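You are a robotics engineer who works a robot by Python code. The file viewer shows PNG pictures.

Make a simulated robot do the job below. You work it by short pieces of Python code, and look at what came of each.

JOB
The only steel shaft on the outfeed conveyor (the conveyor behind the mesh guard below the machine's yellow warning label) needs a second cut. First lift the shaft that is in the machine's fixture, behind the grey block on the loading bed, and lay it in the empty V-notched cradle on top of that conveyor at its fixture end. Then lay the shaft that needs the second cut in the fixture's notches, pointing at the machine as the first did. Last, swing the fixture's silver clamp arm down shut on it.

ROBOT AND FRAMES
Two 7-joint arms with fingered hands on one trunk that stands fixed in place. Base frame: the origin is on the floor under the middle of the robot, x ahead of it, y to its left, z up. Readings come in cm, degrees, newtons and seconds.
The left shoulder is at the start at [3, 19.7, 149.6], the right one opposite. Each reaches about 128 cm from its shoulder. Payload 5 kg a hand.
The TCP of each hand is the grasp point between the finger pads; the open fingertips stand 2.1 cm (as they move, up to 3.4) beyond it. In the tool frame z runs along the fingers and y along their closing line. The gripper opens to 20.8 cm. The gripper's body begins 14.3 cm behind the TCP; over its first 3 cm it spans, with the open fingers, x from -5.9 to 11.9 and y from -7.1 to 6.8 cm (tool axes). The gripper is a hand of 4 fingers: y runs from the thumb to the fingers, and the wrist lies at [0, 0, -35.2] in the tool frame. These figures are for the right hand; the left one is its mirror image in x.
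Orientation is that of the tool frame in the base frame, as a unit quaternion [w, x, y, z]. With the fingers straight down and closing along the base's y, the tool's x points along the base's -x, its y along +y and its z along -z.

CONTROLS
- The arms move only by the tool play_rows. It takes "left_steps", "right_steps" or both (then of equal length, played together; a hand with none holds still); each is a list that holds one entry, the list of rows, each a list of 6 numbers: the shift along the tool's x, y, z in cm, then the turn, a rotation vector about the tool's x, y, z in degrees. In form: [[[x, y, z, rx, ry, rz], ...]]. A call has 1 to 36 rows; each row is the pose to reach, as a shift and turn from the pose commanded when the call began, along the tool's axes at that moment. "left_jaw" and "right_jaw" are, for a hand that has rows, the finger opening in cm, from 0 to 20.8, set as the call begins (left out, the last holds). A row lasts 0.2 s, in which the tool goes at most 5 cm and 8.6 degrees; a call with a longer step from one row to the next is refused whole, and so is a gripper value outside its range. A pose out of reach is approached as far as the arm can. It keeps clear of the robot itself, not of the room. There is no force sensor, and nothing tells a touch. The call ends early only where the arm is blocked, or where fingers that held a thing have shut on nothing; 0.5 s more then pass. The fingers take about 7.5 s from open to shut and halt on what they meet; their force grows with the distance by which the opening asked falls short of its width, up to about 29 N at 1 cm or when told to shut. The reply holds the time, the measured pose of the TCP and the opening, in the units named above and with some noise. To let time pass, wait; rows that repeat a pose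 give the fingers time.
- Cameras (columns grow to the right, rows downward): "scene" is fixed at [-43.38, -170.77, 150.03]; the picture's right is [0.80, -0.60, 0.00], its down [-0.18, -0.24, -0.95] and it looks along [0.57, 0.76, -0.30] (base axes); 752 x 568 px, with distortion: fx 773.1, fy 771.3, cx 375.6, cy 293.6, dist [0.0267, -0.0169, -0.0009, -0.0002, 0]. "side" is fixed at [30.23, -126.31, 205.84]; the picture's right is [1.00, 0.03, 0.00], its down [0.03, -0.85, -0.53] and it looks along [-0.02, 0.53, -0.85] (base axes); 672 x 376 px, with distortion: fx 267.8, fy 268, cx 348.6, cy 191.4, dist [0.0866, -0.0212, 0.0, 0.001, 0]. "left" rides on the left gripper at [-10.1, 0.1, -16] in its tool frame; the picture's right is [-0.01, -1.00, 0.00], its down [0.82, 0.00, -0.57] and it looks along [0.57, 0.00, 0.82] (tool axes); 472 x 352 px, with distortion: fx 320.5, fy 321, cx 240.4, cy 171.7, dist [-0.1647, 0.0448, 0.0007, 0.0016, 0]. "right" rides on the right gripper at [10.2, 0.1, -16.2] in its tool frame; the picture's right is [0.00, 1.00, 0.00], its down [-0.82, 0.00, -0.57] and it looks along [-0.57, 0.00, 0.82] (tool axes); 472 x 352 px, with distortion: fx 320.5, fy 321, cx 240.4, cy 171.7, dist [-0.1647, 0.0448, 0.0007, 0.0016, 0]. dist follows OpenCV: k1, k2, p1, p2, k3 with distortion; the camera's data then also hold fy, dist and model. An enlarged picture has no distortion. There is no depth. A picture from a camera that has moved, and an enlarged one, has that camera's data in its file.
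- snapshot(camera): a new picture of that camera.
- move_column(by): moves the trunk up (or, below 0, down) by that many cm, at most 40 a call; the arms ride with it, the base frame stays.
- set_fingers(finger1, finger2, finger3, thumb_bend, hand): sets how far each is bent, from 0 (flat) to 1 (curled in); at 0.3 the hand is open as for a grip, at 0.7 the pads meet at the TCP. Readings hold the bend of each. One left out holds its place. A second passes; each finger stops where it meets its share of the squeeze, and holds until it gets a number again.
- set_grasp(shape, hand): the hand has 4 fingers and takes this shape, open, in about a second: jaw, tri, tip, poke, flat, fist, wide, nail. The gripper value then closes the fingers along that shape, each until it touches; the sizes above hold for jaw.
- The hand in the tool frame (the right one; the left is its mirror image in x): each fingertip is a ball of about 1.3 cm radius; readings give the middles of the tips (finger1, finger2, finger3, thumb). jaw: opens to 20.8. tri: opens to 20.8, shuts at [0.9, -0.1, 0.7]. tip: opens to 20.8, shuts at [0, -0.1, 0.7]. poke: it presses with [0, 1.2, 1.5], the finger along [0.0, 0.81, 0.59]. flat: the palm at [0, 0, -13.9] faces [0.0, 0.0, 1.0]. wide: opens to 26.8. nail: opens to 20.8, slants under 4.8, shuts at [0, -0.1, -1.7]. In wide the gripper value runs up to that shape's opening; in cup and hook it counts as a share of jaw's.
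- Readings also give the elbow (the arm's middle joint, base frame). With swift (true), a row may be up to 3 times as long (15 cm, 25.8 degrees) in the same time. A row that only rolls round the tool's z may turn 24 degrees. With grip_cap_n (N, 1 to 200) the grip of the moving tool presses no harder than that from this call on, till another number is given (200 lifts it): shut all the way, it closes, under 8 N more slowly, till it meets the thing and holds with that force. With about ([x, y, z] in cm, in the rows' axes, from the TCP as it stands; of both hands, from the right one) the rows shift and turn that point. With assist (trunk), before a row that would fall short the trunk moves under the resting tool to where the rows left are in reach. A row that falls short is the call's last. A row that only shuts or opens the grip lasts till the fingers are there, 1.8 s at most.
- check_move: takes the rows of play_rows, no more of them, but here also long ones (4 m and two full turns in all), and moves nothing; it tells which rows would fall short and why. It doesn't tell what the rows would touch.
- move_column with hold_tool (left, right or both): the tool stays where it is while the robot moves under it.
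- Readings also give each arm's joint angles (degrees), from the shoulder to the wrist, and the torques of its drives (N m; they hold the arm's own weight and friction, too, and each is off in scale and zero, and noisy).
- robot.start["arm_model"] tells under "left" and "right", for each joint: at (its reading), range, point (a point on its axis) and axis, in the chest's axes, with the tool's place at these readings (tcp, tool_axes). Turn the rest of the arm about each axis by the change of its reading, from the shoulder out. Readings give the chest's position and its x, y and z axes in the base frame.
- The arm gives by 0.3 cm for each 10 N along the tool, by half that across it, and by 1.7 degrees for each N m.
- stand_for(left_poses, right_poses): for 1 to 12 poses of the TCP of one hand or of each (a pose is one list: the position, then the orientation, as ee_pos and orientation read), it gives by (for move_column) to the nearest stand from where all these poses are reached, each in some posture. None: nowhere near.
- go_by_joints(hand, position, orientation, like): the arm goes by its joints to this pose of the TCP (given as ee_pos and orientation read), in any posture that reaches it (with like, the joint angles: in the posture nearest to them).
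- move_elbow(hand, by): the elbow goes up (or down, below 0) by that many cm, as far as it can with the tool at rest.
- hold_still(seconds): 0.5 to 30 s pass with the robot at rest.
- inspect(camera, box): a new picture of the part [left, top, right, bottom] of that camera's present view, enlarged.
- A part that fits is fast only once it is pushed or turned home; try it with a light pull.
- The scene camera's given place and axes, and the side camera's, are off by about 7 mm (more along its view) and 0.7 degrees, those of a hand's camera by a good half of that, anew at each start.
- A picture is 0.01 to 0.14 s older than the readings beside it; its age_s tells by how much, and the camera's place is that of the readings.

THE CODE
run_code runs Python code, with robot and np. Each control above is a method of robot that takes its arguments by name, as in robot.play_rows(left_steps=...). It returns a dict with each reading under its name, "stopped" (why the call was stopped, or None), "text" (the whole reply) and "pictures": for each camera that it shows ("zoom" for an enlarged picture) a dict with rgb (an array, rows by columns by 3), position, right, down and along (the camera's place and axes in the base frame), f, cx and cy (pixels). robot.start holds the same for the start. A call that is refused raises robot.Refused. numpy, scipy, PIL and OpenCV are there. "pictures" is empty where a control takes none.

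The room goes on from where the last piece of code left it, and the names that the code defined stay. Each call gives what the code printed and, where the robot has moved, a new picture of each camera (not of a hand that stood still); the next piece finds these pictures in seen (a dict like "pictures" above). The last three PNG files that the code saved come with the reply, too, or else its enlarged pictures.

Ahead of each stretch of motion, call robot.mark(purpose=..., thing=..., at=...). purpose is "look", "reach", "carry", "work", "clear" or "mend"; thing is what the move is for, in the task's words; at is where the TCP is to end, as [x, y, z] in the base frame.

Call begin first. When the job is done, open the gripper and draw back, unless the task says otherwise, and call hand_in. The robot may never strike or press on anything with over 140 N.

Request:
begin()

```text
The code runs in /workdir/runs/start0.
time: 0.0
left_ee_pos: [71.16, -2.08, 133.51]
left_orientation: [-0.001, 0.0, 1.0, 0.001]
left_finger_gap: 20.78
left_shape: jaw
left_bend: [0.3, 0.3, 0.3, 0.3]
left_fingertips: [[-3.68, 11.76, 0.83], [-0.04, 11.72, 0.81], [3.71, 11.69, 0.83], [0.03, -12.09, 0.54]]
left_joint angles: [-27.5, 41.4, -9.1, 84.8, -14.5, 62.0, 118.0]
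left_joint torques: [-20.38, -49.69, 7.25, -15.16, 0.02, -0.18, 1.21]
left_elbow: [34.02, 16.46, 186.13]
right_ee_pos: [4.31, -76.18, 129.5]
right_orientation: [0.0, 0.0, 1.0, 0.001]
right_finger_gap: 20.79
right_shape: jaw
right_bend: [0.3, 0.3, 0.3, 0.3]
right_fingertips: [[3.68, 11.6, 0.87], [0.02, 11.53, 0.91], [-3.73, 11.56, 0.93], [-0.06, -11.86, 0.61]]
right_joint angles: [-14.7, -29.8, -81.2, 112.7, -43.5, 58.4, -141.1]
right_joint torques: [3.37, 17.87, 13.29, -15.93, 0.03, 0.43, -0.11]
right_elbow: [-18.13, -43.39, 185.73]
trunk travel left (down, up): [-34.8, 14.2]
chest position: [0.29, -0.28, 149.5]
chest axes: [[1.0, 0.0002, -0.002], [-0.0002, 1.0, 0.0024], [0.002, -0.0024, 1.0]]
at 0 s; pictures: scene, right, left, side
```

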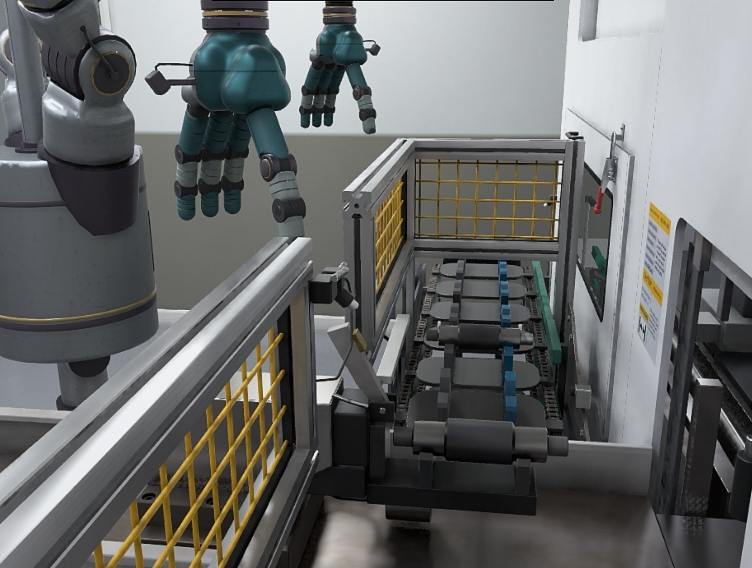

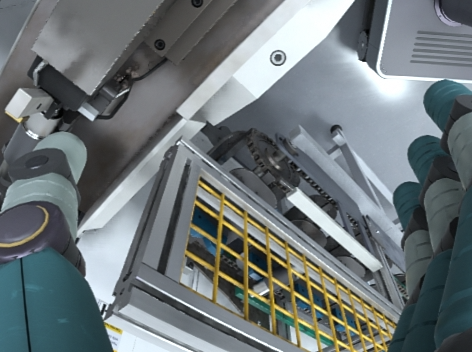

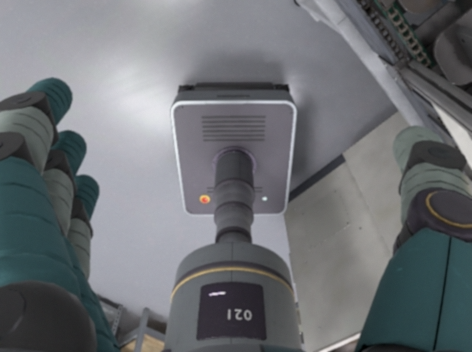

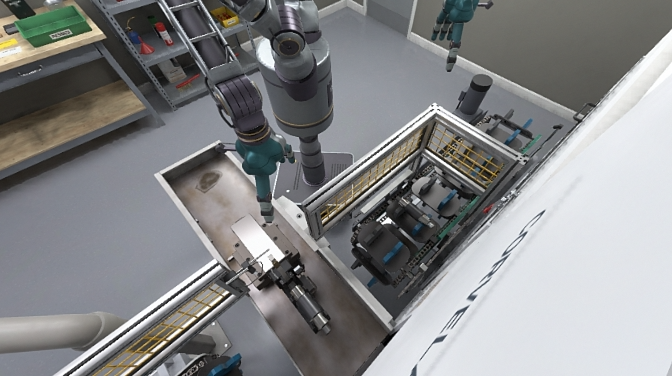

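```python
print(robot.start.keys())
for k,v in robot.start['pictures'].items():
    print(k,{a:(b if a!='rgb' else b.shape) for a,b in v.items()})
print(robot.start['arm_model'])
r=robot.inspect(camera='scene',box=[290,240,590,540])
print(r['text'])
z1=r['pictures']['zoom']
print({a:(b if a!='rgb' else b.shape) for a,b in z1.items()})
r=robot.inspect(camera='side',box=[220,200,380,350])
z2=r['pictures']['zoom']
r=robot.inspect(camera='side',box=[330,150,490,300])
z3=r['pictures']['zoom']
```

```text
dict_keys(['stopped', 'text', 'time', 'left_ee_pos', 'left_orientation', 'left_finger_gap', 'left_shape', 'left_bend', 'left_fingertips', 'left_joint angles', 'left_joint torques', 'left_elbow', 'right_ee_pos', 'right_orientation', 'right_finger_gap', 'right_shape', 'right_bend', 'right_fingertips', 'right_joint angles', 'right_joint torques', 'right_elbow', 'trunk travel left (down, up)', 'chest position', 'chest axes', 'pictures', 'arm_model'])
scene {'position': array([ -43.38, -170.77,  150.03]), 'right': array([ 0.7985, -0.602 ,  0.    ]), 'down': array([-0.1797, -0.2384, -0.9544]), 'along': array([ 0.5746,  0.7621, -0.2985]), 'f': 773.1, 'cx': 375.6, 'cy': 293.6, 'fy': 771.3, 'dist': array([ 0.0267, -0.0169, -0.0009, -0.0002,  0.    ]), 'model': 'radial', 'age_s': 0.042, 'rgb': (568, 752, 3)}
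right {'position': array([ -5.74, -76.18, 145.58]), 'right': array([0.0049, 1.    , 0.0023]), 'down': array([ 0.8209, -0.0053,  0.5711]), 'along': array([ 0.5711, -0.0009, -0.8209]), 'f': 320.5, 'cx': 240.4, 'cy': 171.7, 'fy': 321.0, 'dist': array([-0.1647,  0.0448,  0.0007,  0.0016,  0.    ]), 'model': 'radial', 'age_s': 0.02, 'rgb': (352, 472, 3)}
left {'position': array([ 81.36,  -2.1 , 149.37]), 'right': array([ 5.4e-03, -1.0e+00,  5.0e-04]), 'down': array([-0.8204, -0.0042,  0.5718]), 'along': array([-0.5718, -0.0036, -0.8204]), 'f': 320.5, 'cx': 240.4, 'cy': 171.7, 'fy': 321.0, 'dist': array([-0.1647,  0.0448,  0.0007,  0.0016,  0.    ]), 'model': 'radial', 'age_s': 0.019, 'rgb': (352, 472, 3)}
side {'position': array([  30.23, -126.31,  205.84]), 'right': array([0.9994, 0.0332, 0.    ]), 'down': array([ 0.0282, -0.847 , -0.5309]), 'along': array([-0.0176,  0.5306, -0.8475]), 'f': 267.8, 'cx': 348.6, 'cy': 191.4, 'fy': 268.0, 'dist': array([ 0.0866, -0.0212,  0.    ,  0.001 ,  0.    ]), 'model': 'radial', 'age_s': 0.032, 'rgb': (376, 672, 3)}
{'left': {'at': [-27.47, 41.37, -9.06, 84.8, -14.46, 62.0, 117.98], 'range': [[-129.0, 129.0], [-84.0, 118.0], [-147.0, 147.0], [2.0, 147.0], [-164.0, 164.0], [-115.0, 115.0], [-172.0, 172.0]], 'point': [[2.74, 13.9, -16.58], [2.7, 20.04, 0.13], [11.1, 19.65, 11.77], [33.83, 16.95, 36.58], [47.1, 11.12, 33.7], [70.56, -1.36, 19.71], [70.58, -1.39, 12.71]], 'axis': [[-0.0019, 0.3451, 0.9386], [0.4619, 0.8327, -0.3053], [-0.5848, 0.0271, -0.8108], [0.3512, 0.9094, -0.2229], [-0.7813, 0.4158, 0.4656], [0.469, 0.8832, -0.0019], [-0.003, 0.0037, 1.0]], 'slides': [False, False, False, False, False, False, False], 'tcp': [70.66, -1.49, -15.5], 'tool_axes': [[-1.0, -0.0002, -0.003], [-0.0002, 1.0, -0.0037], [0.003, -0.0037, -1.0]]}, 'right':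 {'at': [-14.69, -29.77, -81.15, 112.69, -43.52, 58.35, -141.06], 'range': [[-129.0, 129.0], [-84.0, 118.0], [-147.0, 147.0], [2.0, 147.0], [-164.0, 164.0], [-115.0, 115.0], [-172.0, 172.0]], 'point': [[2.74, -13.27, -16.51], [2.7, -19.33, 0.22], [-4.21, -25.28, 11.31], [-18.71, -42.99, 36.13], [-12.41, -55.5, 31.44], [3.7, -75.45, 15.8], [3.72, -75.47, 8.8]], 'axis': [[0.0019, 0.3407, -0.9402], [-0.2542, 0.9095, 0.3291], [-0.4819, -0.4141, 0.7722], [0.7895, 0.1772, 0.5877], [0.5366, -0.664, -0.5207], [0.7777, 0.6286, -0.0003], [0.0028, -0.0038, -1.0]], 'slides': [False, False, False, False, False, False, False], 'tcp': [3.8, -75.58, -19.42], 'tool_axes': [[-1.0, -0.0002, -0.0028], [-0.0001, 1.0, -0.0038], [0.0028, -0.0038, -1.0]]}}
1.89 times; it has an f, cx and cy of its own
{'position': array([ -43.38, -170.77,  150.03]), 'right': array([ 0.7985, -0.602 ,  0.    ]), 'down': array([-0.1797, -0.2384, -0.9544]), 'along': array([ 0.5746,  0.7621, -0.2985]), 'f': 1460.7, 'cx': 254.6, 'cy': 101.3, 'age_s': 0.042, 'rgb': (567, 752, 3)}
at 0 s; pictures: 002_zoom.png, 003_zoom.png, 004_zoom.png
```

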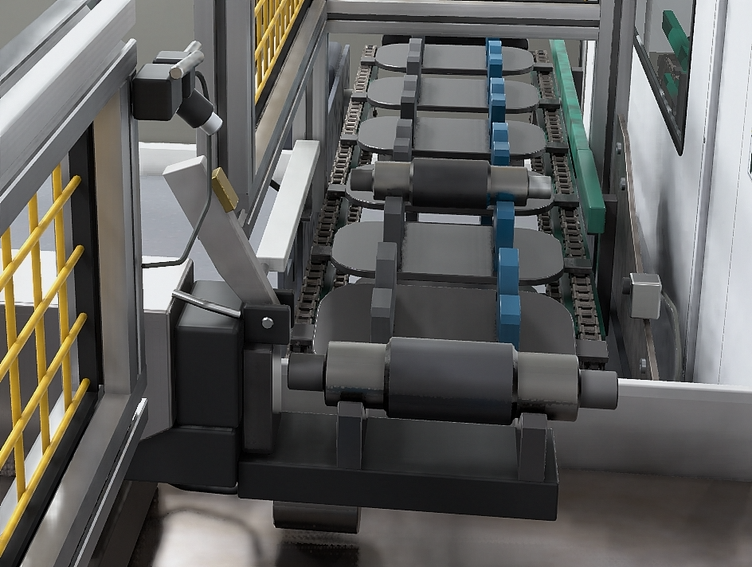

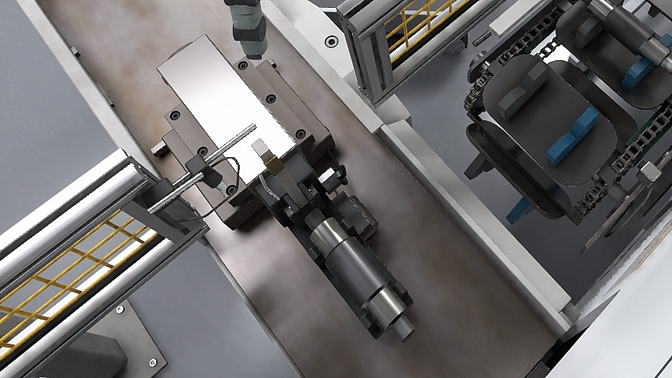

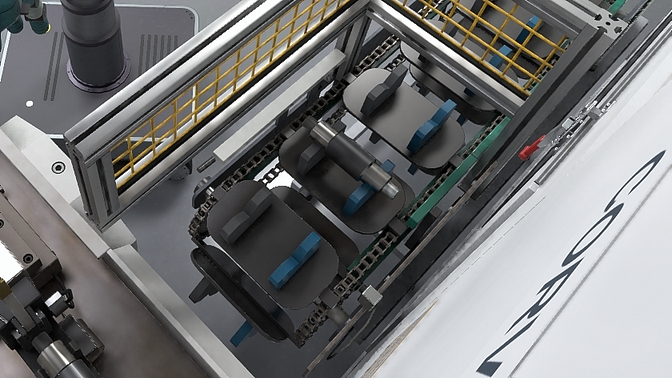

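```python
import cv2, os
from PIL import Image
Z={}
def zoom(name,cam,box):
    r=robot.inspect(camera=cam,box=box); Z[name]=r['pictures']['zoom']; print(name,r['text'],Z[name]['rgb'].shape,Z[name]['f'],Z[name]['cx'],Z[name]['cy']); return Z[name]
zoom('s_fix','scene',[370,380,580,530])
zoom('d_fix','side',[265,275,350,345])
zoom('d_clamp','side',[235,240,315,300])
```

```text
s_fix 3.59 times; it has an f, cx and cy of its own (567, 752, 3) 2773.5 20.0 -296.0
d_fix 5.60 times; it has an f, cx and cy of its own (378, 672, 3) 1500.2 563.0 -461.3
d_clamp 6.37 times; it has an f, cx and cy of its own (378, 672, 3) 1707.1 798.1 -304.6
at 0 s; pictures: 005_zoom.png, 006_zoom.png, 007_zoom.png
```

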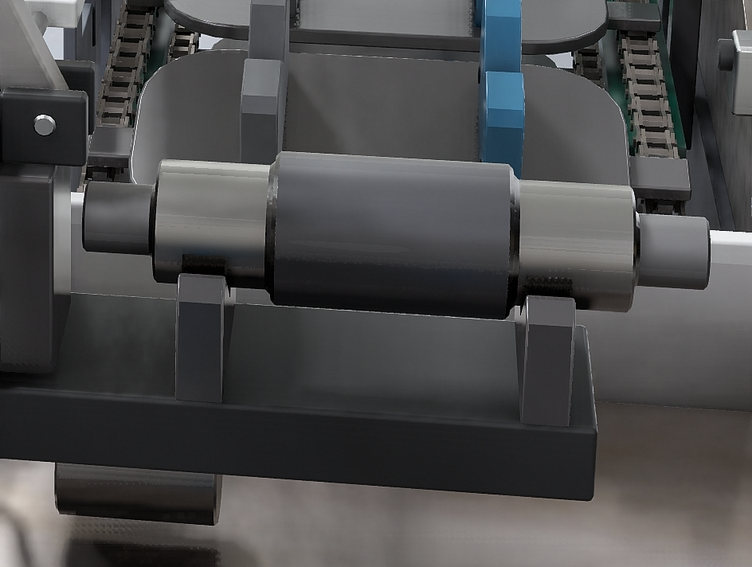

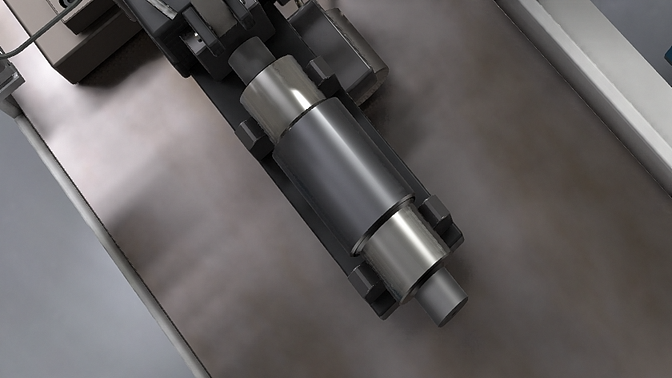

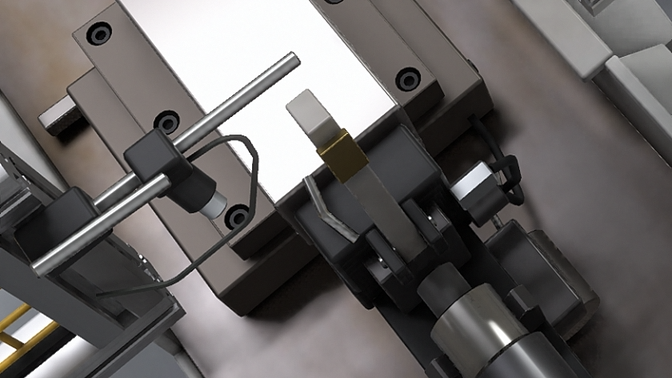

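```python
zoom('s_clamp','scene',[290,305,440,445])
zoom('s_conv','scene',[405,305,555,425])
zoom('d_conv','side',[385,180,455,245])
```

```text
s_clamp 4.04 times; it has an f, cx and cy of its own (567, 752, 3) 3126.8 418.8 -46.3
s_conv 4.72 times; it has an f, cx and cy of its own (567, 752, 3) 3646.2 -116.1 -54.0
d_conv 5.84 times; it has an f, cx and cy of its own (378, 672, 3) 1564.0 -76.3 66.5
at 0 s; pictures: 008_zoom.png, 009_zoom.png, 010_zoom.png
```

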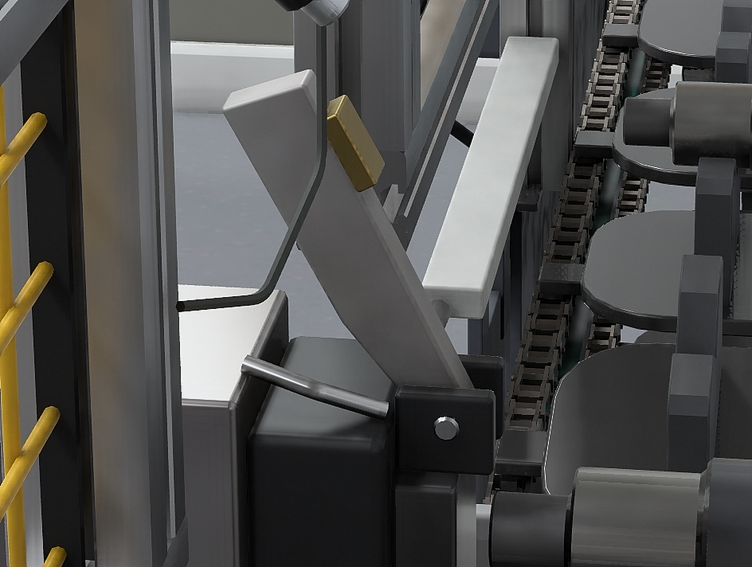

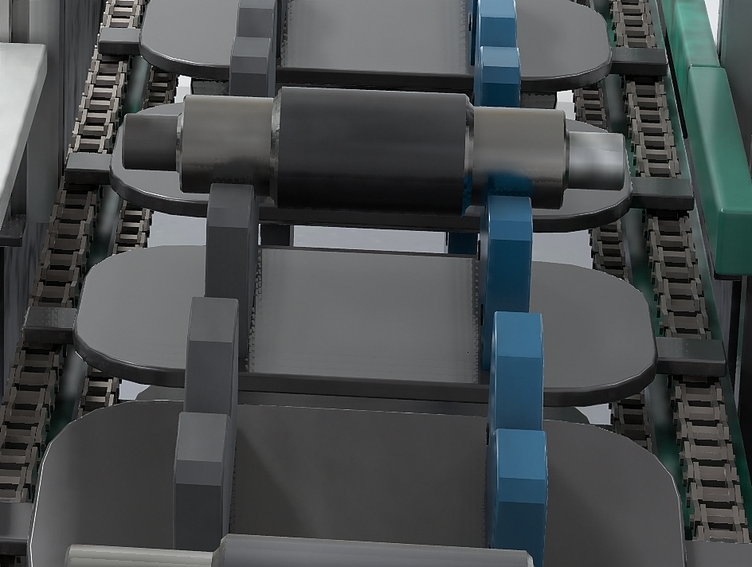

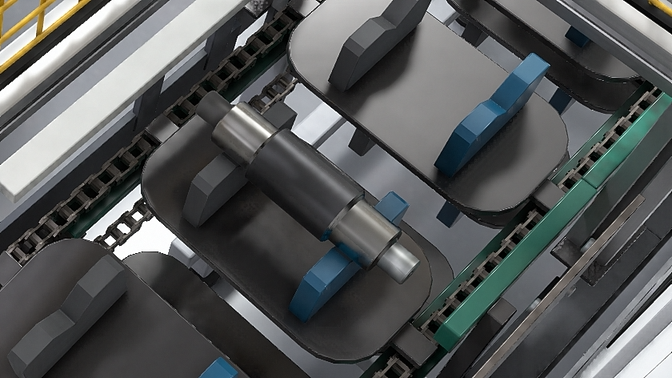

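```python
def ray(p,u,v):
    if 'dist' in p and p.get('dist') is not None:
        K=np.array([[p['f'],0,p['cx']],[0,p.get('fy',p['f']),p['cy']],[0,0,1]])
        x,y=cv2.undistortPoints(np.array([[[u,v]]],float),K,np.array(p['dist'],float))[0,0]
    else:
        x=(u-p['cx'])/p['f'];y=(v-p['cy'])/p['f']
    d=p['along']+x*p['right']+y*p['down']
    return np.array(p['position'],float),d/np.linalg.norm(d)
def tri(*obs):
    A=np.zeros((3,3));b=np.zeros(3);R=[]
    for p,u,v in obs:
        if isinstance(p,str):p=Z[p]
        o,d=ray(p,u,v);M=np.eye(3)-np.outer(d,d);A+=M;b+=M@o;R.append((o,M))
    X=np.linalg.solve(A,b)
    return X,[round(float(np.linalg.norm(M@(X-o))),2) for o,M in R]
def proj(p,X):
    if isinstance(p,str):p=Z[p]
    X=np.atleast_2d(X)-p['position']
    z=X@p['along'];x=X@p['right']/z;y=X@p['down']/z
    if p.get('dist') is not None:
        k1,k2,p1,p2,k3=p['dist'];r2=x*x+y*y;f=1+k1*r2+k2*r2**2+k3*r2**3
        x,y=x*f+2*p1*x*y+p2*(r2+2*x*x),y*f+p1*(r2+2*y*y)+2*p2*x*y
    return np.c_[p['f']*x+p['cx'],p.get('fy',p['f'])*y+p['cy']]
def onz(p,u,v,z):
    if isinstance(p,str):p=Z[p]
    o,d=ray(p,u,v);return o+d*(z-o[2])/d[2]
np.set_printoptions(precision=2,suppress=True)
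Z['scene0']=robot.start['pictures']['scene'];Z['side0']=robot.start['pictures']['side'];Z['right0']=robot.start['pictures']['right'];Z['left0']=robot.start['pictures']['left']
print('A tip',tri(('s_fix',709,253),('d_fix',454,312)))
print('A tail',tri(('s_fix',84,216),('d_fix',243,49)))
print('A bodyR',tri(('s_fix',513,242),('d_fix',383,224)))
print('B tip',tri(('s_conv',623,162),('d_conv',410,273)))
print('B tail',tri(('s_conv',124,142),('d_conv',205,101)))
print('clamp tip',tri(('s_clamp',268,90),('d_clamp',300,100)))
zoom('d_crad','side',[345,210,425,280])
zoom('d_crad2','side',[355,220,415,270])
zoom('s_up','scene',[280,130,480,340])
```

```text
A tip (array([  23.78, -118.58,  105.49]), [0.56, 0.56])
A tail (array([   9.07, -103.81,  105.4 ]), [0.65, 0.65])
A bodyR (array([  19.17, -114.  ,  105.48]), [0.68, 0.68])
B tip (array([ 65.93, -75.7 ,  96.49]), [0.61, 0.61])
B tail (array([ 51.37, -60.9 ,  96.32]), [0.68, 0.68])
clamp tip (array([  4.21, -98.69, 119.37]), [1.08, 1.08])
d_crad 5.45 times; it has an f, cx and cy of its own (378, 672, 3) 1459.4 139.2 -100.7
d_crad2 7.61 times; it has an f, cx and cy of its own (378, 672, 3) 2036.7 61.1 -215.8
s_up 2.70 times; it has an f, cx and cy of its own (567, 752, 3) 2086.2 363.9 441.5
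at 0 s; pictures: 011_zoom.png, 012_zoom.png, 013_zoom.png
```

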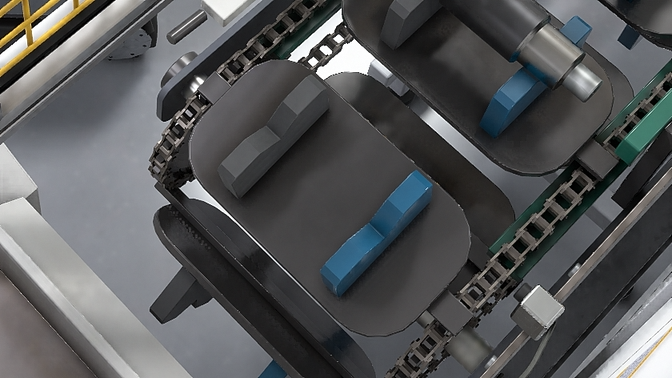

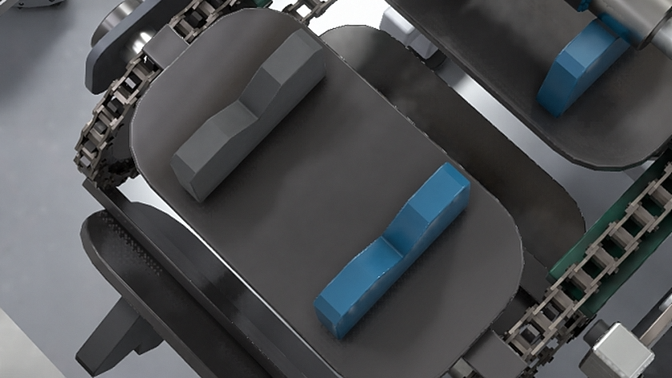

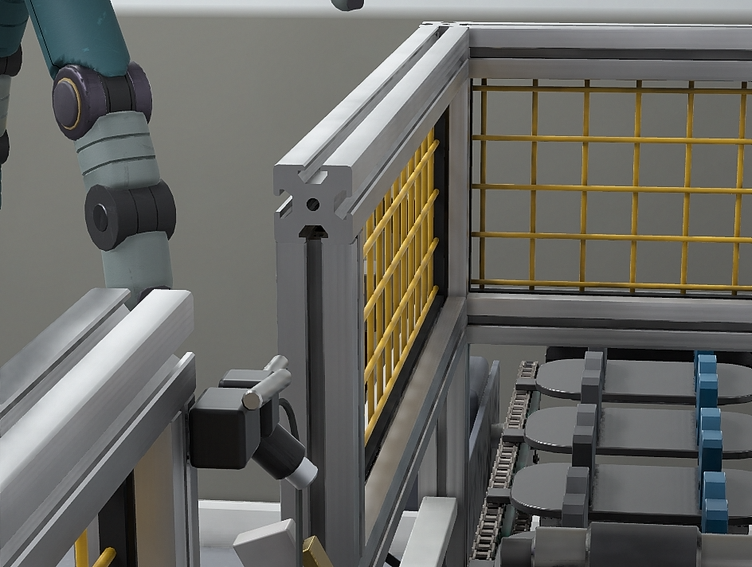

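```python
from scipy.spatial.transform import Rotation as Rot
def RR(q): return Rot.from_quat([q[1],q[2],q[3],q[0]]).as_matrix()
def QQ(R): q=Rot.from_matrix(R).as_quat(); return [float(q[3]),float(q[0]),float(q[1]),float(q[2])]
def tips(r,h): return np.array(r[h+'_ee_pos'])+np.array(r[h+'_fingertips'])@RR(r[h+'_orientation']).T
S=robot.start
TR=tips(S,'right');TL=tips(S,'left');print(TR,TL)
zoom('s_rh','scene',[150,130,320,255])
zoom('s_lh','scene',[285,55,395,145])
zoom('d_rh','side',[235,165,305,230])
zoom('d_lh','side',[420,15,490,80])
def draw(name,pts=None,rad=None,lines=None,fn=None,scale=1,col=(255,0,0)):
    p=Z[name] if isinstance(name,str) else name
    im=np.ascontiguousarray(p['rgb'].copy())
    if scale!=1: im=cv2.resize(im,None,fx=scale,fy=scale,interpolation=cv2.INTER_CUBIC)
    T=lambda uv:tuple(int(round(((c+0.5)*scale-0.5)*16)) for c in uv)
    if pts is not None:
        for X in np.atleast_2d(pts):
            uv=proj(p,X)[0];d=(X-p['position'])@p['along']
            if d<=0 or np.abs(uv).max()>5000: continue
            cv2.circle(im,T(uv),int((rad*p['f']/d*scale if rad else 3)*16),col,1,cv2.LINE_AA,4)
    if lines is not None:
        for L in lines:
            uv=proj(p,np.array(L))
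            if np.abs(uv).max()>20000: continue
            for a,b in zip(uv[:-1],uv[1:]): cv2.line(im,T(a),T(b),col,1,cv2.LINE_AA,4)
    if fn: Image.fromarray(im).save(fn)
    return im
draw('s_rh',TR,1.3,fn='a.png');draw('s_lh',TL,1.3,fn='b.png')
Image.fromarray(np.vstack([draw('d_rh',TR,1.3),draw('d_lh',TL,1.3)])).save('c.png')
for n,T in (('s_rh',TR),('s_lh',TL),('d_rh',TR),('d_lh',TL)): print(n,proj(n,T))
```

```text
[[  0.63 -64.58 128.65]
 [  4.29 -64.65 128.61]
 [  8.04 -64.62 128.59]
 [  4.37 -88.04 128.87]] [[ 74.84   9.68 132.7 ]
 [ 71.2    9.64 132.72]
 [ 67.45   9.61 132.71]
 [ 71.13 -14.17 132.95]]
s_rh 4.43 times; it has an f, cx and cy of its own (567, 752, 3) 3428.2 998.0 731.8
s_lh 6.32 times; it has an f, cx and cy of its own (567, 752, 3) 4884.9 600.3 1506.1
d_rh 5.83 times; it has an f, cx and cy of its own (378, 672, 3) 1562.1 789.6 153.4
d_lh 6.05 times; it has an f, cx and cy of its own (378, 672, 3) 1621.1 -285.9 1029.5
s_rh [[121.59 341.4 ]
 [225.98 330.39]
 [327.74 318.47]
 [584.51 444.77]]
s_lh [[270.17 399.35]
 [199.26 402.99]
 [124.57 407.77]
 [527.41 437.77]]
d_rh [[353.81 -38.8 ]
 [411.41 -36.02]
 [470.68 -34.65]
 [343.23 293.64]]
d_lh [[310.9  116.67]
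 [266.58 115.79]
 [220.79 115.31]
 [313.78 288.19]]
at 0 s; pictures: a.png, b.png, c.png
```

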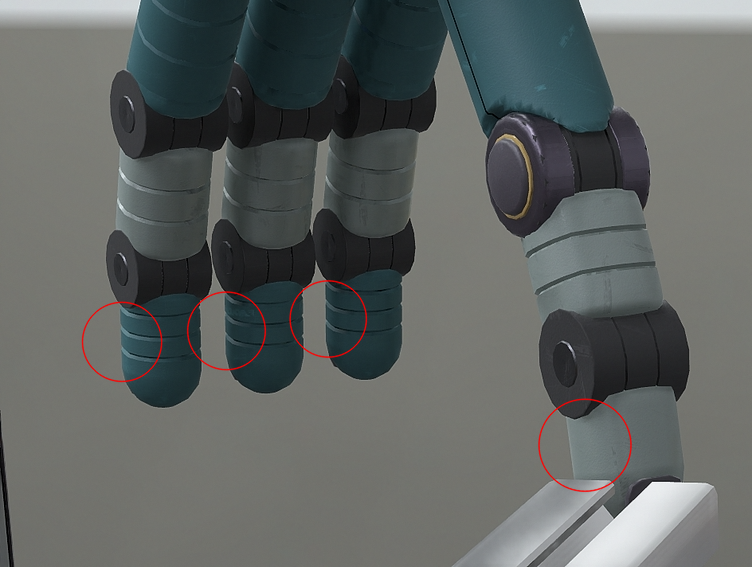

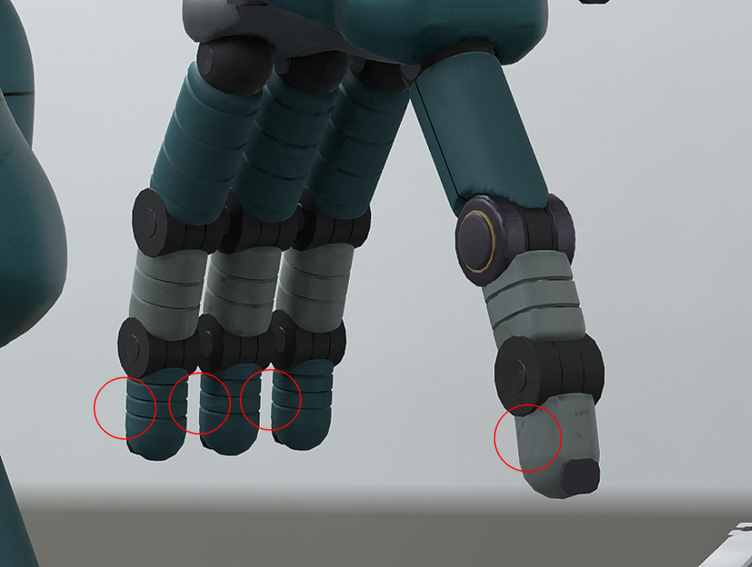

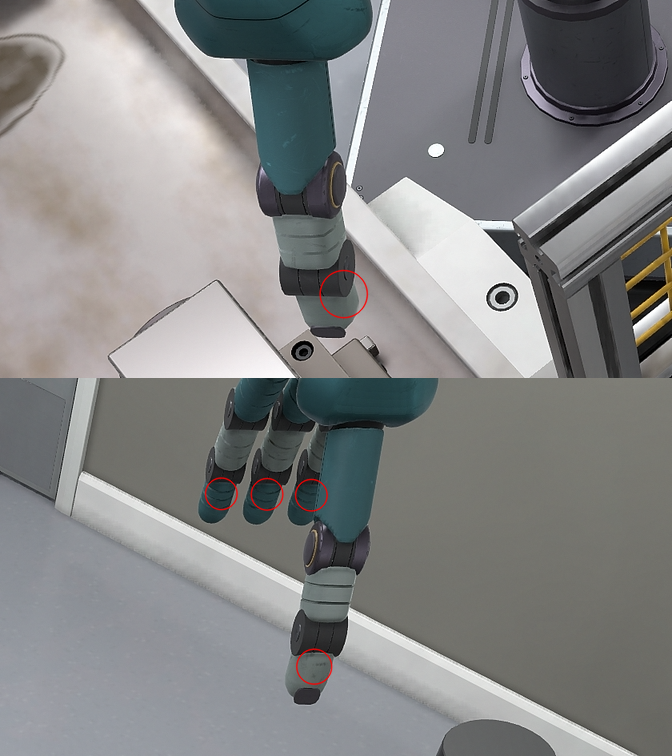

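```python
zoom('s_sens','scene',[285,245,405,339])
zoom('s_crad','scene',[420,345,545,439])
zoom('d_sens','side',[205,245,285,308])
```

```text
s_sens 6.02 times; it has an f, cx and cy of its own (567, 752, 3) 4654.7 560.0 292.9
s_crad 6.02 times; it has an f, cx and cy of its own (567, 752, 3) 4654.7 -267.3 -309.9
d_sens 6.08 times; it has an f, cx and cy of its own (378, 672, 3) 1629.4 952.7 -318.4
at 0 s; pictures: 018_zoom.png, 019_zoom.png, 020_zoom.png
```

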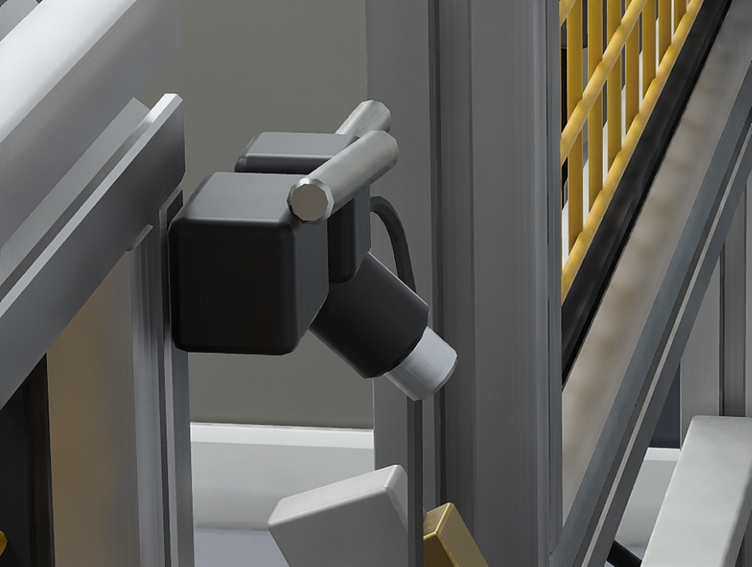

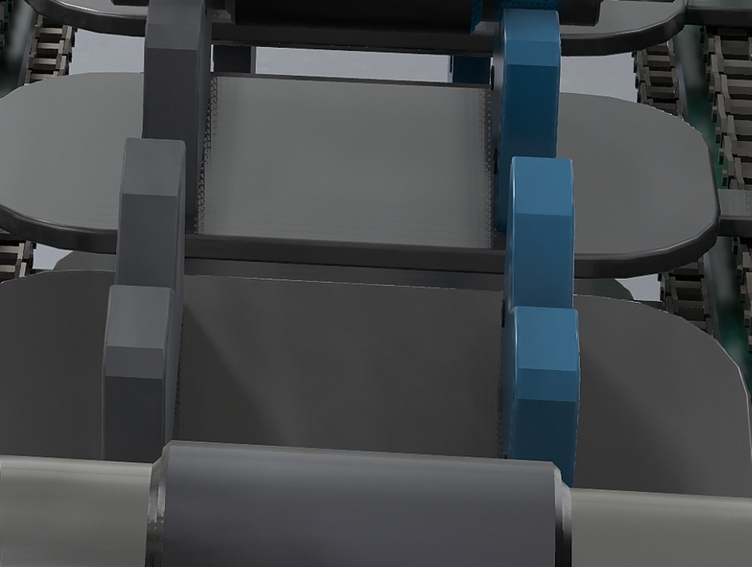

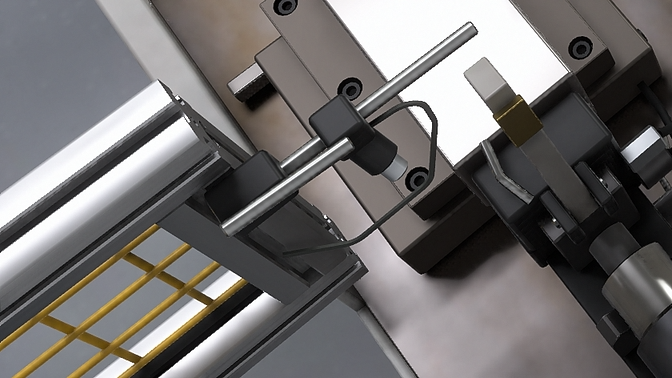

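```python
zoom('s_fixL','scene',[355,395,480,489])
zoom('s_fixR','scene',[460,410,585,520])
zoom('d_guard','side',[275,185,345,248])
```

```text
s_fixL 6.02 times; it has an f, cx and cy of its own (567, 752, 3) 4652.9 124.1 -611.0
s_fixR 5.15 times; it has an f, cx and cy of its own (567, 752, 3) 3983.8 -379.6 -600.3
d_guard 6.02 times; it has an f, cx and cy of its own (378, 672, 3) 1613.0 567.3 38.2
at 0 s; pictures: 021_zoom.png, 022_zoom.png, 023_zoom.png
```

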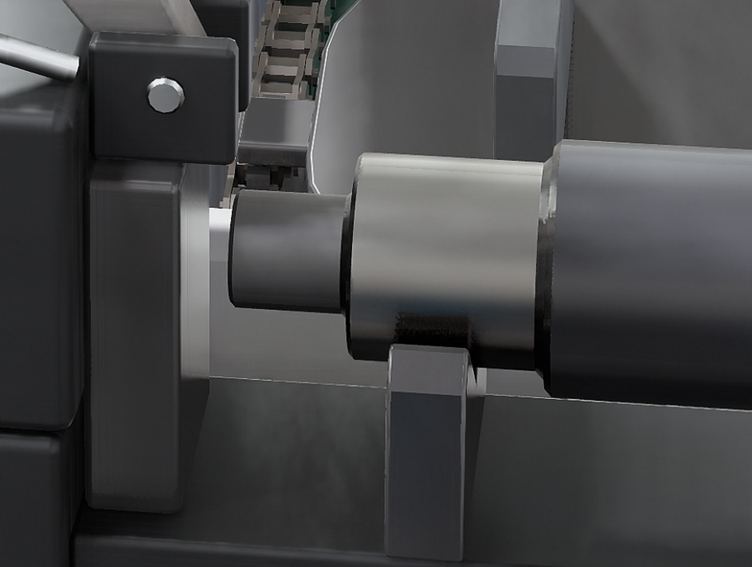

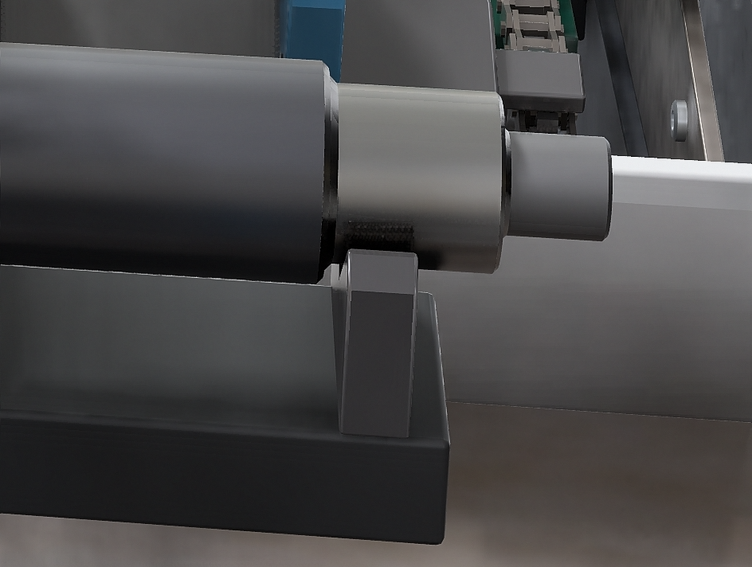

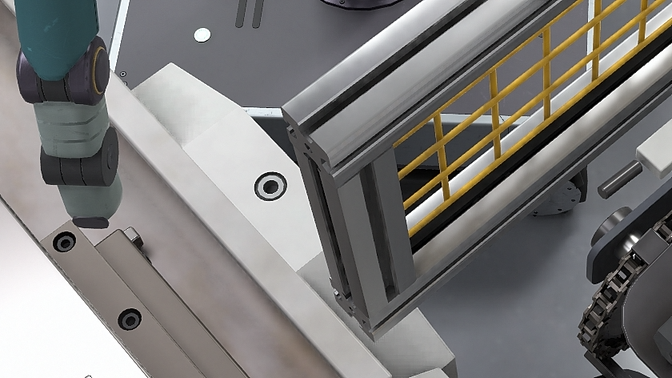

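```python
from scipy.optimize import least_squares
CAL={'s':np.zeros(6),'d':np.zeros(6)}
RAW={}
def camkey(n): return 's' if (n.startswith('s_') or n.startswith('scene')) else 'd' if (n.startswith('d_') or n.startswith('side')) else None
def corr(p,c):
    R=Rot.from_rotvec(np.radians(c[3:])).as_matrix();q=dict(p)
    q['position']=np.array(p['position'])+c[:3]
    for k in('right','down','along'):q[k]=R@np.array(p[k])
    return q
for n in Z: RAW[n]=Z[n]
known=[('s_rh',161.5,367.5,TR[0]),('s_rh',264,354.5,TR[1]),('s_rh',363.5,342,TR[2]),
('s_lh',301,421,TL[0]),('s_lh',229,425.5,TL[1]),('s_lh',156,430,TL[2]),('s_lh',557,463,TL[3]),
('d_rh',324,312,TR[3]),('d_lh',303,132,TL[0]),('d_lh',258,131,TL[1]),('d_lh',213,131,TL[2]),('d_lh',306,303,TL[3])]
pairs={'Atip':[('s_fix',709,253),('d_fix',454,312)],'Atail':[('s_fix',84,216),('d_fix',243,49)],
'Btip':[('s_conv',623,162),('d_conv',410,273)],'Btail':[('s_conv',124,142),('d_conv',205,101)],
'rodn':[('s_sens',310,200),('d_sens',227,231)],'rodf':[('s_sens',373,117),('d_sens',473,28)],'rodm':[('s_sens',379,149),('d_sens',350,143)],
'guard':[('s_up',313,204),('d_guard',308,149)],
'b1':[('s_crad',512,213),('d_crad2',409,204)],'b2':[('s_crad',572,215),('d_crad2',431,222)],
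'b3':[('s_crad',515,370),('d_crad2',320,294)],'b4':[('s_crad',578,373),('d_crad2',342,315)],
'b5':[('s_crad',511,157),('d_crad2',436,177)],
'pad1':[('s_clamp',346,96),('d_clamp',345,128)],
}
del pairs['b5']
verts=[('s_up',(276,240),(281,505)),('s_sens',(548,5),(551,550)),('s_up',(470,85),(469,290))]
def resid(x,verbose=False):
    C={'s':x[:6],'d':x[6:12]};r=[]
    P={n:corr(RAW[n],C[camkey(n)]) for n in RAW if camkey(n)}
    for n,u,v,X in known:
        e=(proj(P[n],X)[0]-[u,v])/P[n]['f']*np.linalg.norm(X-P[n]['position']);r+=list(e/0.12)
        if verbose:print(n,e)
    XX={}
    for k,ob in pairs.items():
        (o1,d1),(o2,d2)=[ray(P[n],u,v) for n,u,v in ob]
        nn=np.cross(d1,d2);e=(o2-o1)@nn/np.linalg.norm(nn);r.append(e/0.15)
        XX[k]=tri(*[(P[n],u,v) for n,u,v in ob])[0]
        if verbose:print(k,round(e,2),XX[k],toM(XX[k]))
    r+=[(XX['Atip'][2]-XX['Atail'][2])/0.1,(XX['Btip'][2]-XX['Btail'][2])/0.1]
    for n,a,b in verts:
        nn=np.cross(ray(P[n],*a)[1],ray(P[n],*b)[1]);e=np.degrees(nn[2]/np.linalg.norm(nn));r.append(e/0.4)
        if verbose:print('vert',e)
    for c in C.values(): r+=list(c[:3]/0.6)+list(c[3:]/0.5)
    return np.array(r)
Uv=np.array([1,-1,0])/2**.5;Vv=np.array([1,1,0])/2**.5;Zv=np.array([0,0,1.]);MM=np.array([Uv,Vv,Zv])
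toM=lambda X:np.array(X)@MM.T
toB=lambda X:np.array(X)@MM
sol=least_squares(resid,np.zeros(12));print(sol.x);resid(sol.x,True)
CAL={'s':sol.x[:6],'d':sol.x[6:]}
def recal():
    for n in RAW:
        if camkey(n):Z[n]=corr(RAW[n],CAL[camkey(n)])
recal()
def zoom(name,cam,box):
    r=robot.inspect(camera=cam,box=box); RAW[name]=r['pictures']['zoom']; Z[name]=corr(RAW[name],CAL[camkey(name)]) if camkey(name) else RAW[name]; return Z[name]
print(np.sqrt(np.diag(np.linalg.inv(sol.jac.T@sol.jac))))
```

```text
[-0.7   0.85  0.35  0.36  0.27  0.02  0.52  0.78 -0.19  0.26 -0.26  0.09]
s_rh [-0.04 -0.01]
s_rh [-0.    0.03]
s_rh [0.05 0.02]
s_lh [-0.04  0.04]
s_lh [0.02 0.03]
s_lh [-0.04  0.07]
s_lh [ 0.13 -0.15]
d_rh [ 0.01 -0.12]
d_lh [-0.01  0.01]
d_lh [0.06 0.  ]
d_lh [-0.02 -0.07]
d_lh [-0.09  0.07]
Atip 0.05 [  24.42 -116.88  104.95] [ 99.91 -65.38 104.95]
Atail -0.09 [   9.48 -102.01  104.95] [ 78.83 -65.43 104.95]
Btip 0.11 [ 66.78 -73.6   96.08] [99.27 -4.82 96.08]
Btail 0.07 [ 52.02 -58.71  96.02] [78.3  -4.73 96.02]
rodn -0.09 [  -2.79 -108.02  128.95] [ 74.4  -78.36 128.95]
rodf 0.0 [  5.91 -97.18 126.65] [ 72.89 -64.54 126.65]
rodm -0.01 [   1.62 -103.6   128.13] [ 74.4  -72.11 128.13]
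guard 0.01 [ 16.07 -85.58 130.75] [ 71.88 -49.15 130.75]
b1 -0.18 [ 49.55 -83.04  95.12] [ 93.75 -23.69  95.12]
b2 -0.0 [ 50.78 -84.14  95.13] [ 95.4  -23.59  95.13]
b3 -0.03 [ 44.57 -87.95  93.42] [ 93.71 -30.68  93.42]
b4 0.04 [ 45.78 -89.15  93.43] [ 95.41 -30.67  93.43]
pad1 0.32 [  6.82 -98.1  118.71] [ 74.19 -64.55 118.71]
vert 0.08580012073665776
vert 0.17058241852073633
vert -0.1485620342299933
[0.17 0.34 0.19 0.09 0.1  0.05 0.39 0.2  0.32 0.14 0.21 0.08]
at 0 s; pictures: none, as the robot has not moved
```

```python
def crop(name,box,sc,fn,gamma=1.0,step=20,im=None):
    p=Z[name] if isinstance(name,str) else name
    im=p['rgb'] if im is None else im
    x0,y0,x1,y1=box
    c=im[y0:y1,x0:x1]
    c=(255*(c/255.)**gamma).astype(np.uint8)
    c=cv2.resize(c,None,fx=sc,fy=sc,interpolation=cv2.INTER_CUBIC)
    for x in range((x0//step+1)*step,x1,step):
        X=int((x-x0+.5)*sc);cv2.line(c,(X,0),(X,8),(255,255,0),1);cv2.putText(c,str(x),(X-12,20),0,0.38,(255,255,0),1)
        for y in range((y0//step+1)*step,y1,step): cv2.circle(c,(X,int((y-y0+.5)*sc)),1,(255,255,0),-1)
    for y in range((y0//step+1)*step,y1,step):
        Y=int((y-y0+.5)*sc);cv2.line(c,(0,Y),(8,Y),(255,255,0),1);cv2.putText(c,str(y),(10,Y+4),0,0.38,(255,255,0),1)
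    Image.fromarray(c).save(fn)
crop('d_crad2',(290,140,500,350),4,'a.png',0.7)
crop('d_crad2',(150,10,360,220),4,'b.png',0.6)
crop('d_fix',(160,0,490,340),3,'c.png',0.6)
```

```text
at 0 s; pictures: a.png, b.png, c.png
```

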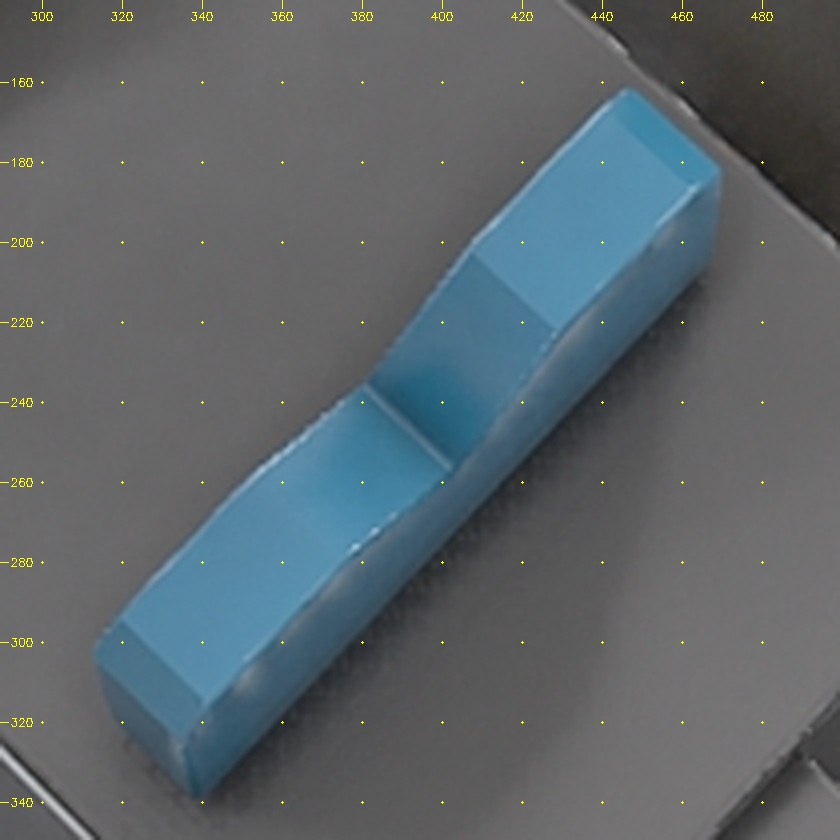

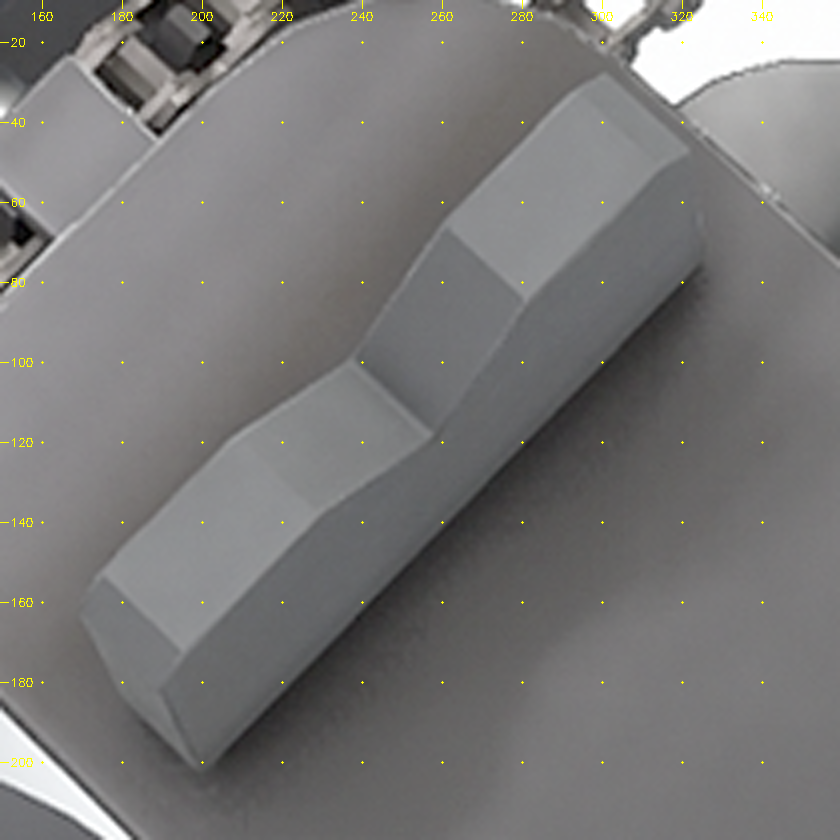

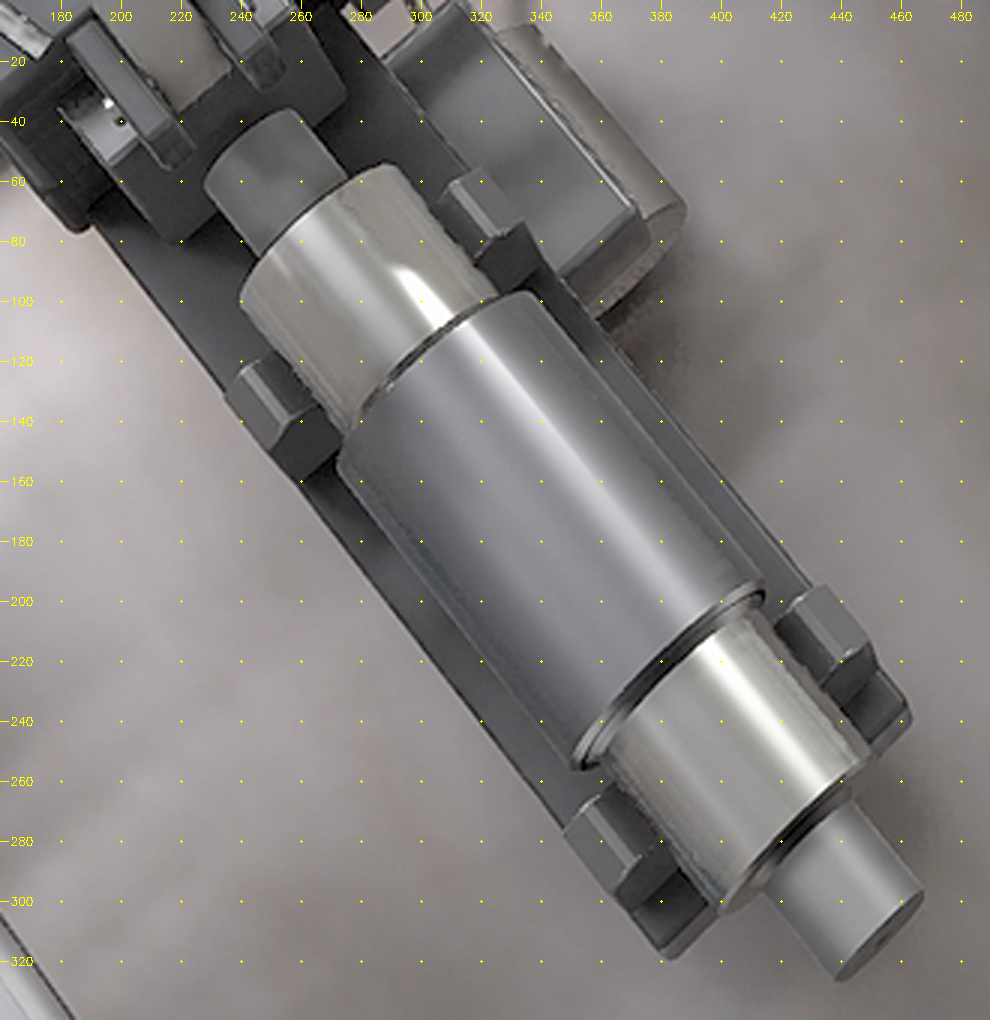

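```python
pairs['b1']=[('s_crad',512,213),('d_crad2',407,202)];pairs['b2']=[('s_crad',572,215),('d_crad2',429,222)]
pairs['b3']=[('s_crad',515,370),('d_crad2',319.5,294)];pairs['b4']=[('s_crad',578,373),('d_crad2',341,316)]
pairs['b5']=[('s_crad',514,307),('d_crad2',356,256)];pairs['b6']=[('s_crad',577,310),('d_crad2',377,278)]
pairs['g1']=[('s_crad',121,194),('d_crad2',261,66)];pairs['g2']=[('s_crad',178,196),('d_crad2',281,84)]
pairs['g3']=[('s_crad',106,346),('d_crad2',175,153)];pairs['g4']=[('s_crad',165,348),('d_crad2',195,173)]
pairs['g5']=[('s_crad',110,285),('d_crad2',209,118)];pairs['g6']=[('s_crad',170,288),('d_crad2',229,138)]
pairs['f1']=[('s_fixR',349,250),('d_fix',360,266)];pairs['f2']=[('s_fixR',417,254),('d_fix',375,285)]
pairs['f3']=[('s_fixL',392,345),('d_fix',247,119)];pairs['f4']=[('s_fixL',468,349),('d_fix',260,136)]
pairs['plateN']=[('s_fixR',449,443),('d_fix',382,319)];pairs['plateF']=[('s_fixR',434,293),('d_fix',464,237)]
sol=least_squares(resid,sol.x);print(sol.x);resid(sol.x,True);CAL={'s':sol.x[:6],'d':sol.x[6:]};recal()
def onM(p,u,v,ax,val):
    if isinstance(p,str):p=Z[p]
    o,d=ray(p,u,v);o=toM(o);d=toM(d);return o+d*(val-o[ax])/d[ax]
def shaft_lines(p,c,ax=None,segs=((-10.5,-8.1,1.22),(-8.1,-4.2,2.12),(-4.2,4.2,2.6),(4.2,8.1,2.12),(8.1,10.5,1.22))):
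    if isinstance(p,str):p=Z[p]
    ax=Uv if ax is None else ax
    L=[];w=p['position']-c;w=w-ax*(w@ax);D=np.linalg.norm(w);w/=D;n=np.cross(ax,w)
    for a,b,r in segs:
        t0=np.arccos(r/D)
        arc=lambda s:[c+ax*s+r*(np.cos(t)*w+np.sin(t)*n) for t in np.linspace(-t0,t0,15)]
        L.append(arc(a)+arc(b)[::-1]+arc(a)[:1])
    return L
A0=toB([89.37,-65.4,104.95]);B0=toB([88.8,-4.78,96.05])
Image.fromarray(np.vstack([draw('s_fix',lines=shaft_lines('s_fix',A0))[100:400],draw('s_conv',lines=shaft_lines('s_conv',B0))[30:330]])).save('a.png')
Image.fromarray(np.vstack([draw('d_fix',lines=shaft_lines('d_fix',A0)),draw('d_conv',lines=shaft_lines('d_conv',B0))])).save('b.png')
```

```text
[-0.68  0.77  0.36  0.38  0.3   0.04  0.17  0.85 -0.34  0.26 -0.45  0.03]
s_rh [-0.04  0.01]
s_rh [0.   0.04]
s_rh [0.05 0.03]
s_lh [-0.02  0.04]
s_lh [0.04 0.03]
s_lh [-0.02  0.08]
s_lh [ 0.14 -0.15]
d_rh [-0.01 -0.14]
d_lh [-0.03  0.01]
d_lh [ 0.04 -0.01]
d_lh [-0.03 -0.09]
d_lh [-0.08  0.06]
Atip 0.12 [  24.43 -116.84  104.91] [ 99.9  -65.34 104.91]
Atail -0.09 [   9.52 -101.96  104.9 ] [ 78.83 -65.37 104.9 ]
Btip 0.09 [ 66.85 -73.54  96.02] [99.27 -4.73 96.02]
Btail 0.02 [ 52.08 -58.65  95.96] [78.3  -4.65 95.96]
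rodn -0.07 [  -2.76 -107.98  128.94] [ 74.4  -78.3  128.94]
rodf 0.01 [  5.92 -97.17 126.65] [ 72.9  -64.52 126.65]
rodm 0.01 [   1.64 -103.58  128.12] [ 74.4  -72.08 128.12]
guard 0.02 [ 16.05 -85.61 130.76] [ 71.89 -49.18 130.76]
b1 -0.03 [ 49.52 -82.96  95.09] [ 93.68 -23.64  95.09]
b2 0.05 [ 50.72 -84.16  95.13] [ 95.37 -23.64  95.13]
b3 -0.02 [ 44.59 -87.92  93.37] [ 93.7  -30.64  93.37]
b4 0.03 [ 45.76 -89.18  93.41] [ 95.41 -30.7   93.41]
pad1 0.33 [  6.84 -98.08 118.69] [ 74.19 -64.51 118.69]
b5 -0.01 [ 46.66 -85.85  93.95] [ 93.7  -27.71  93.95]
b6 0.08 [ 47.8  -87.15  94.02] [ 95.42 -27.82  94.02]
g1 0.01 [ 41.39 -74.88  95.12] [ 82.21 -23.68  95.12]
g2 0.09 [ 42.56 -76.03  95.15] [ 83.86 -23.67  95.15]
g3 0.03 [ 36.43 -79.86  93.48] [ 82.23 -30.71  93.48]
g4 0.02 [ 37.59 -81.07  93.53] [ 83.9  -30.74  93.53]
g5 -0.0 [ 38.37 -77.84  94.09] [ 82.18 -27.91  94.09]
g6 0.04 [ 39.55 -79.08  94.12] [ 83.88 -27.95  94.12]
f1 -0.08 [  18.42 -114.4   104.24] [ 93.92 -67.87 104.24]
f2 0.03 [  19.47 -115.45  104.26] [ 95.41 -67.87 104.26]
f3 -0.04 [  10.3  -106.16  104.23] [ 82.35 -67.79 104.23]
f4 0.08 [  11.32 -107.21  104.27] [ 83.82 -67.81 104.27]
plateN -0.22 [  19.56 -116.82   99.9 ] [ 96.43 -68.77  99.9 ]
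plateF -0.16 [  24.38 -111.98   99.91] [ 96.42 -61.94  99.91]
vert 0.12305781515579768
vert 0.207657509335232
vert -0.11181804201541336
at 0 s; pictures: a.png, b.png
```

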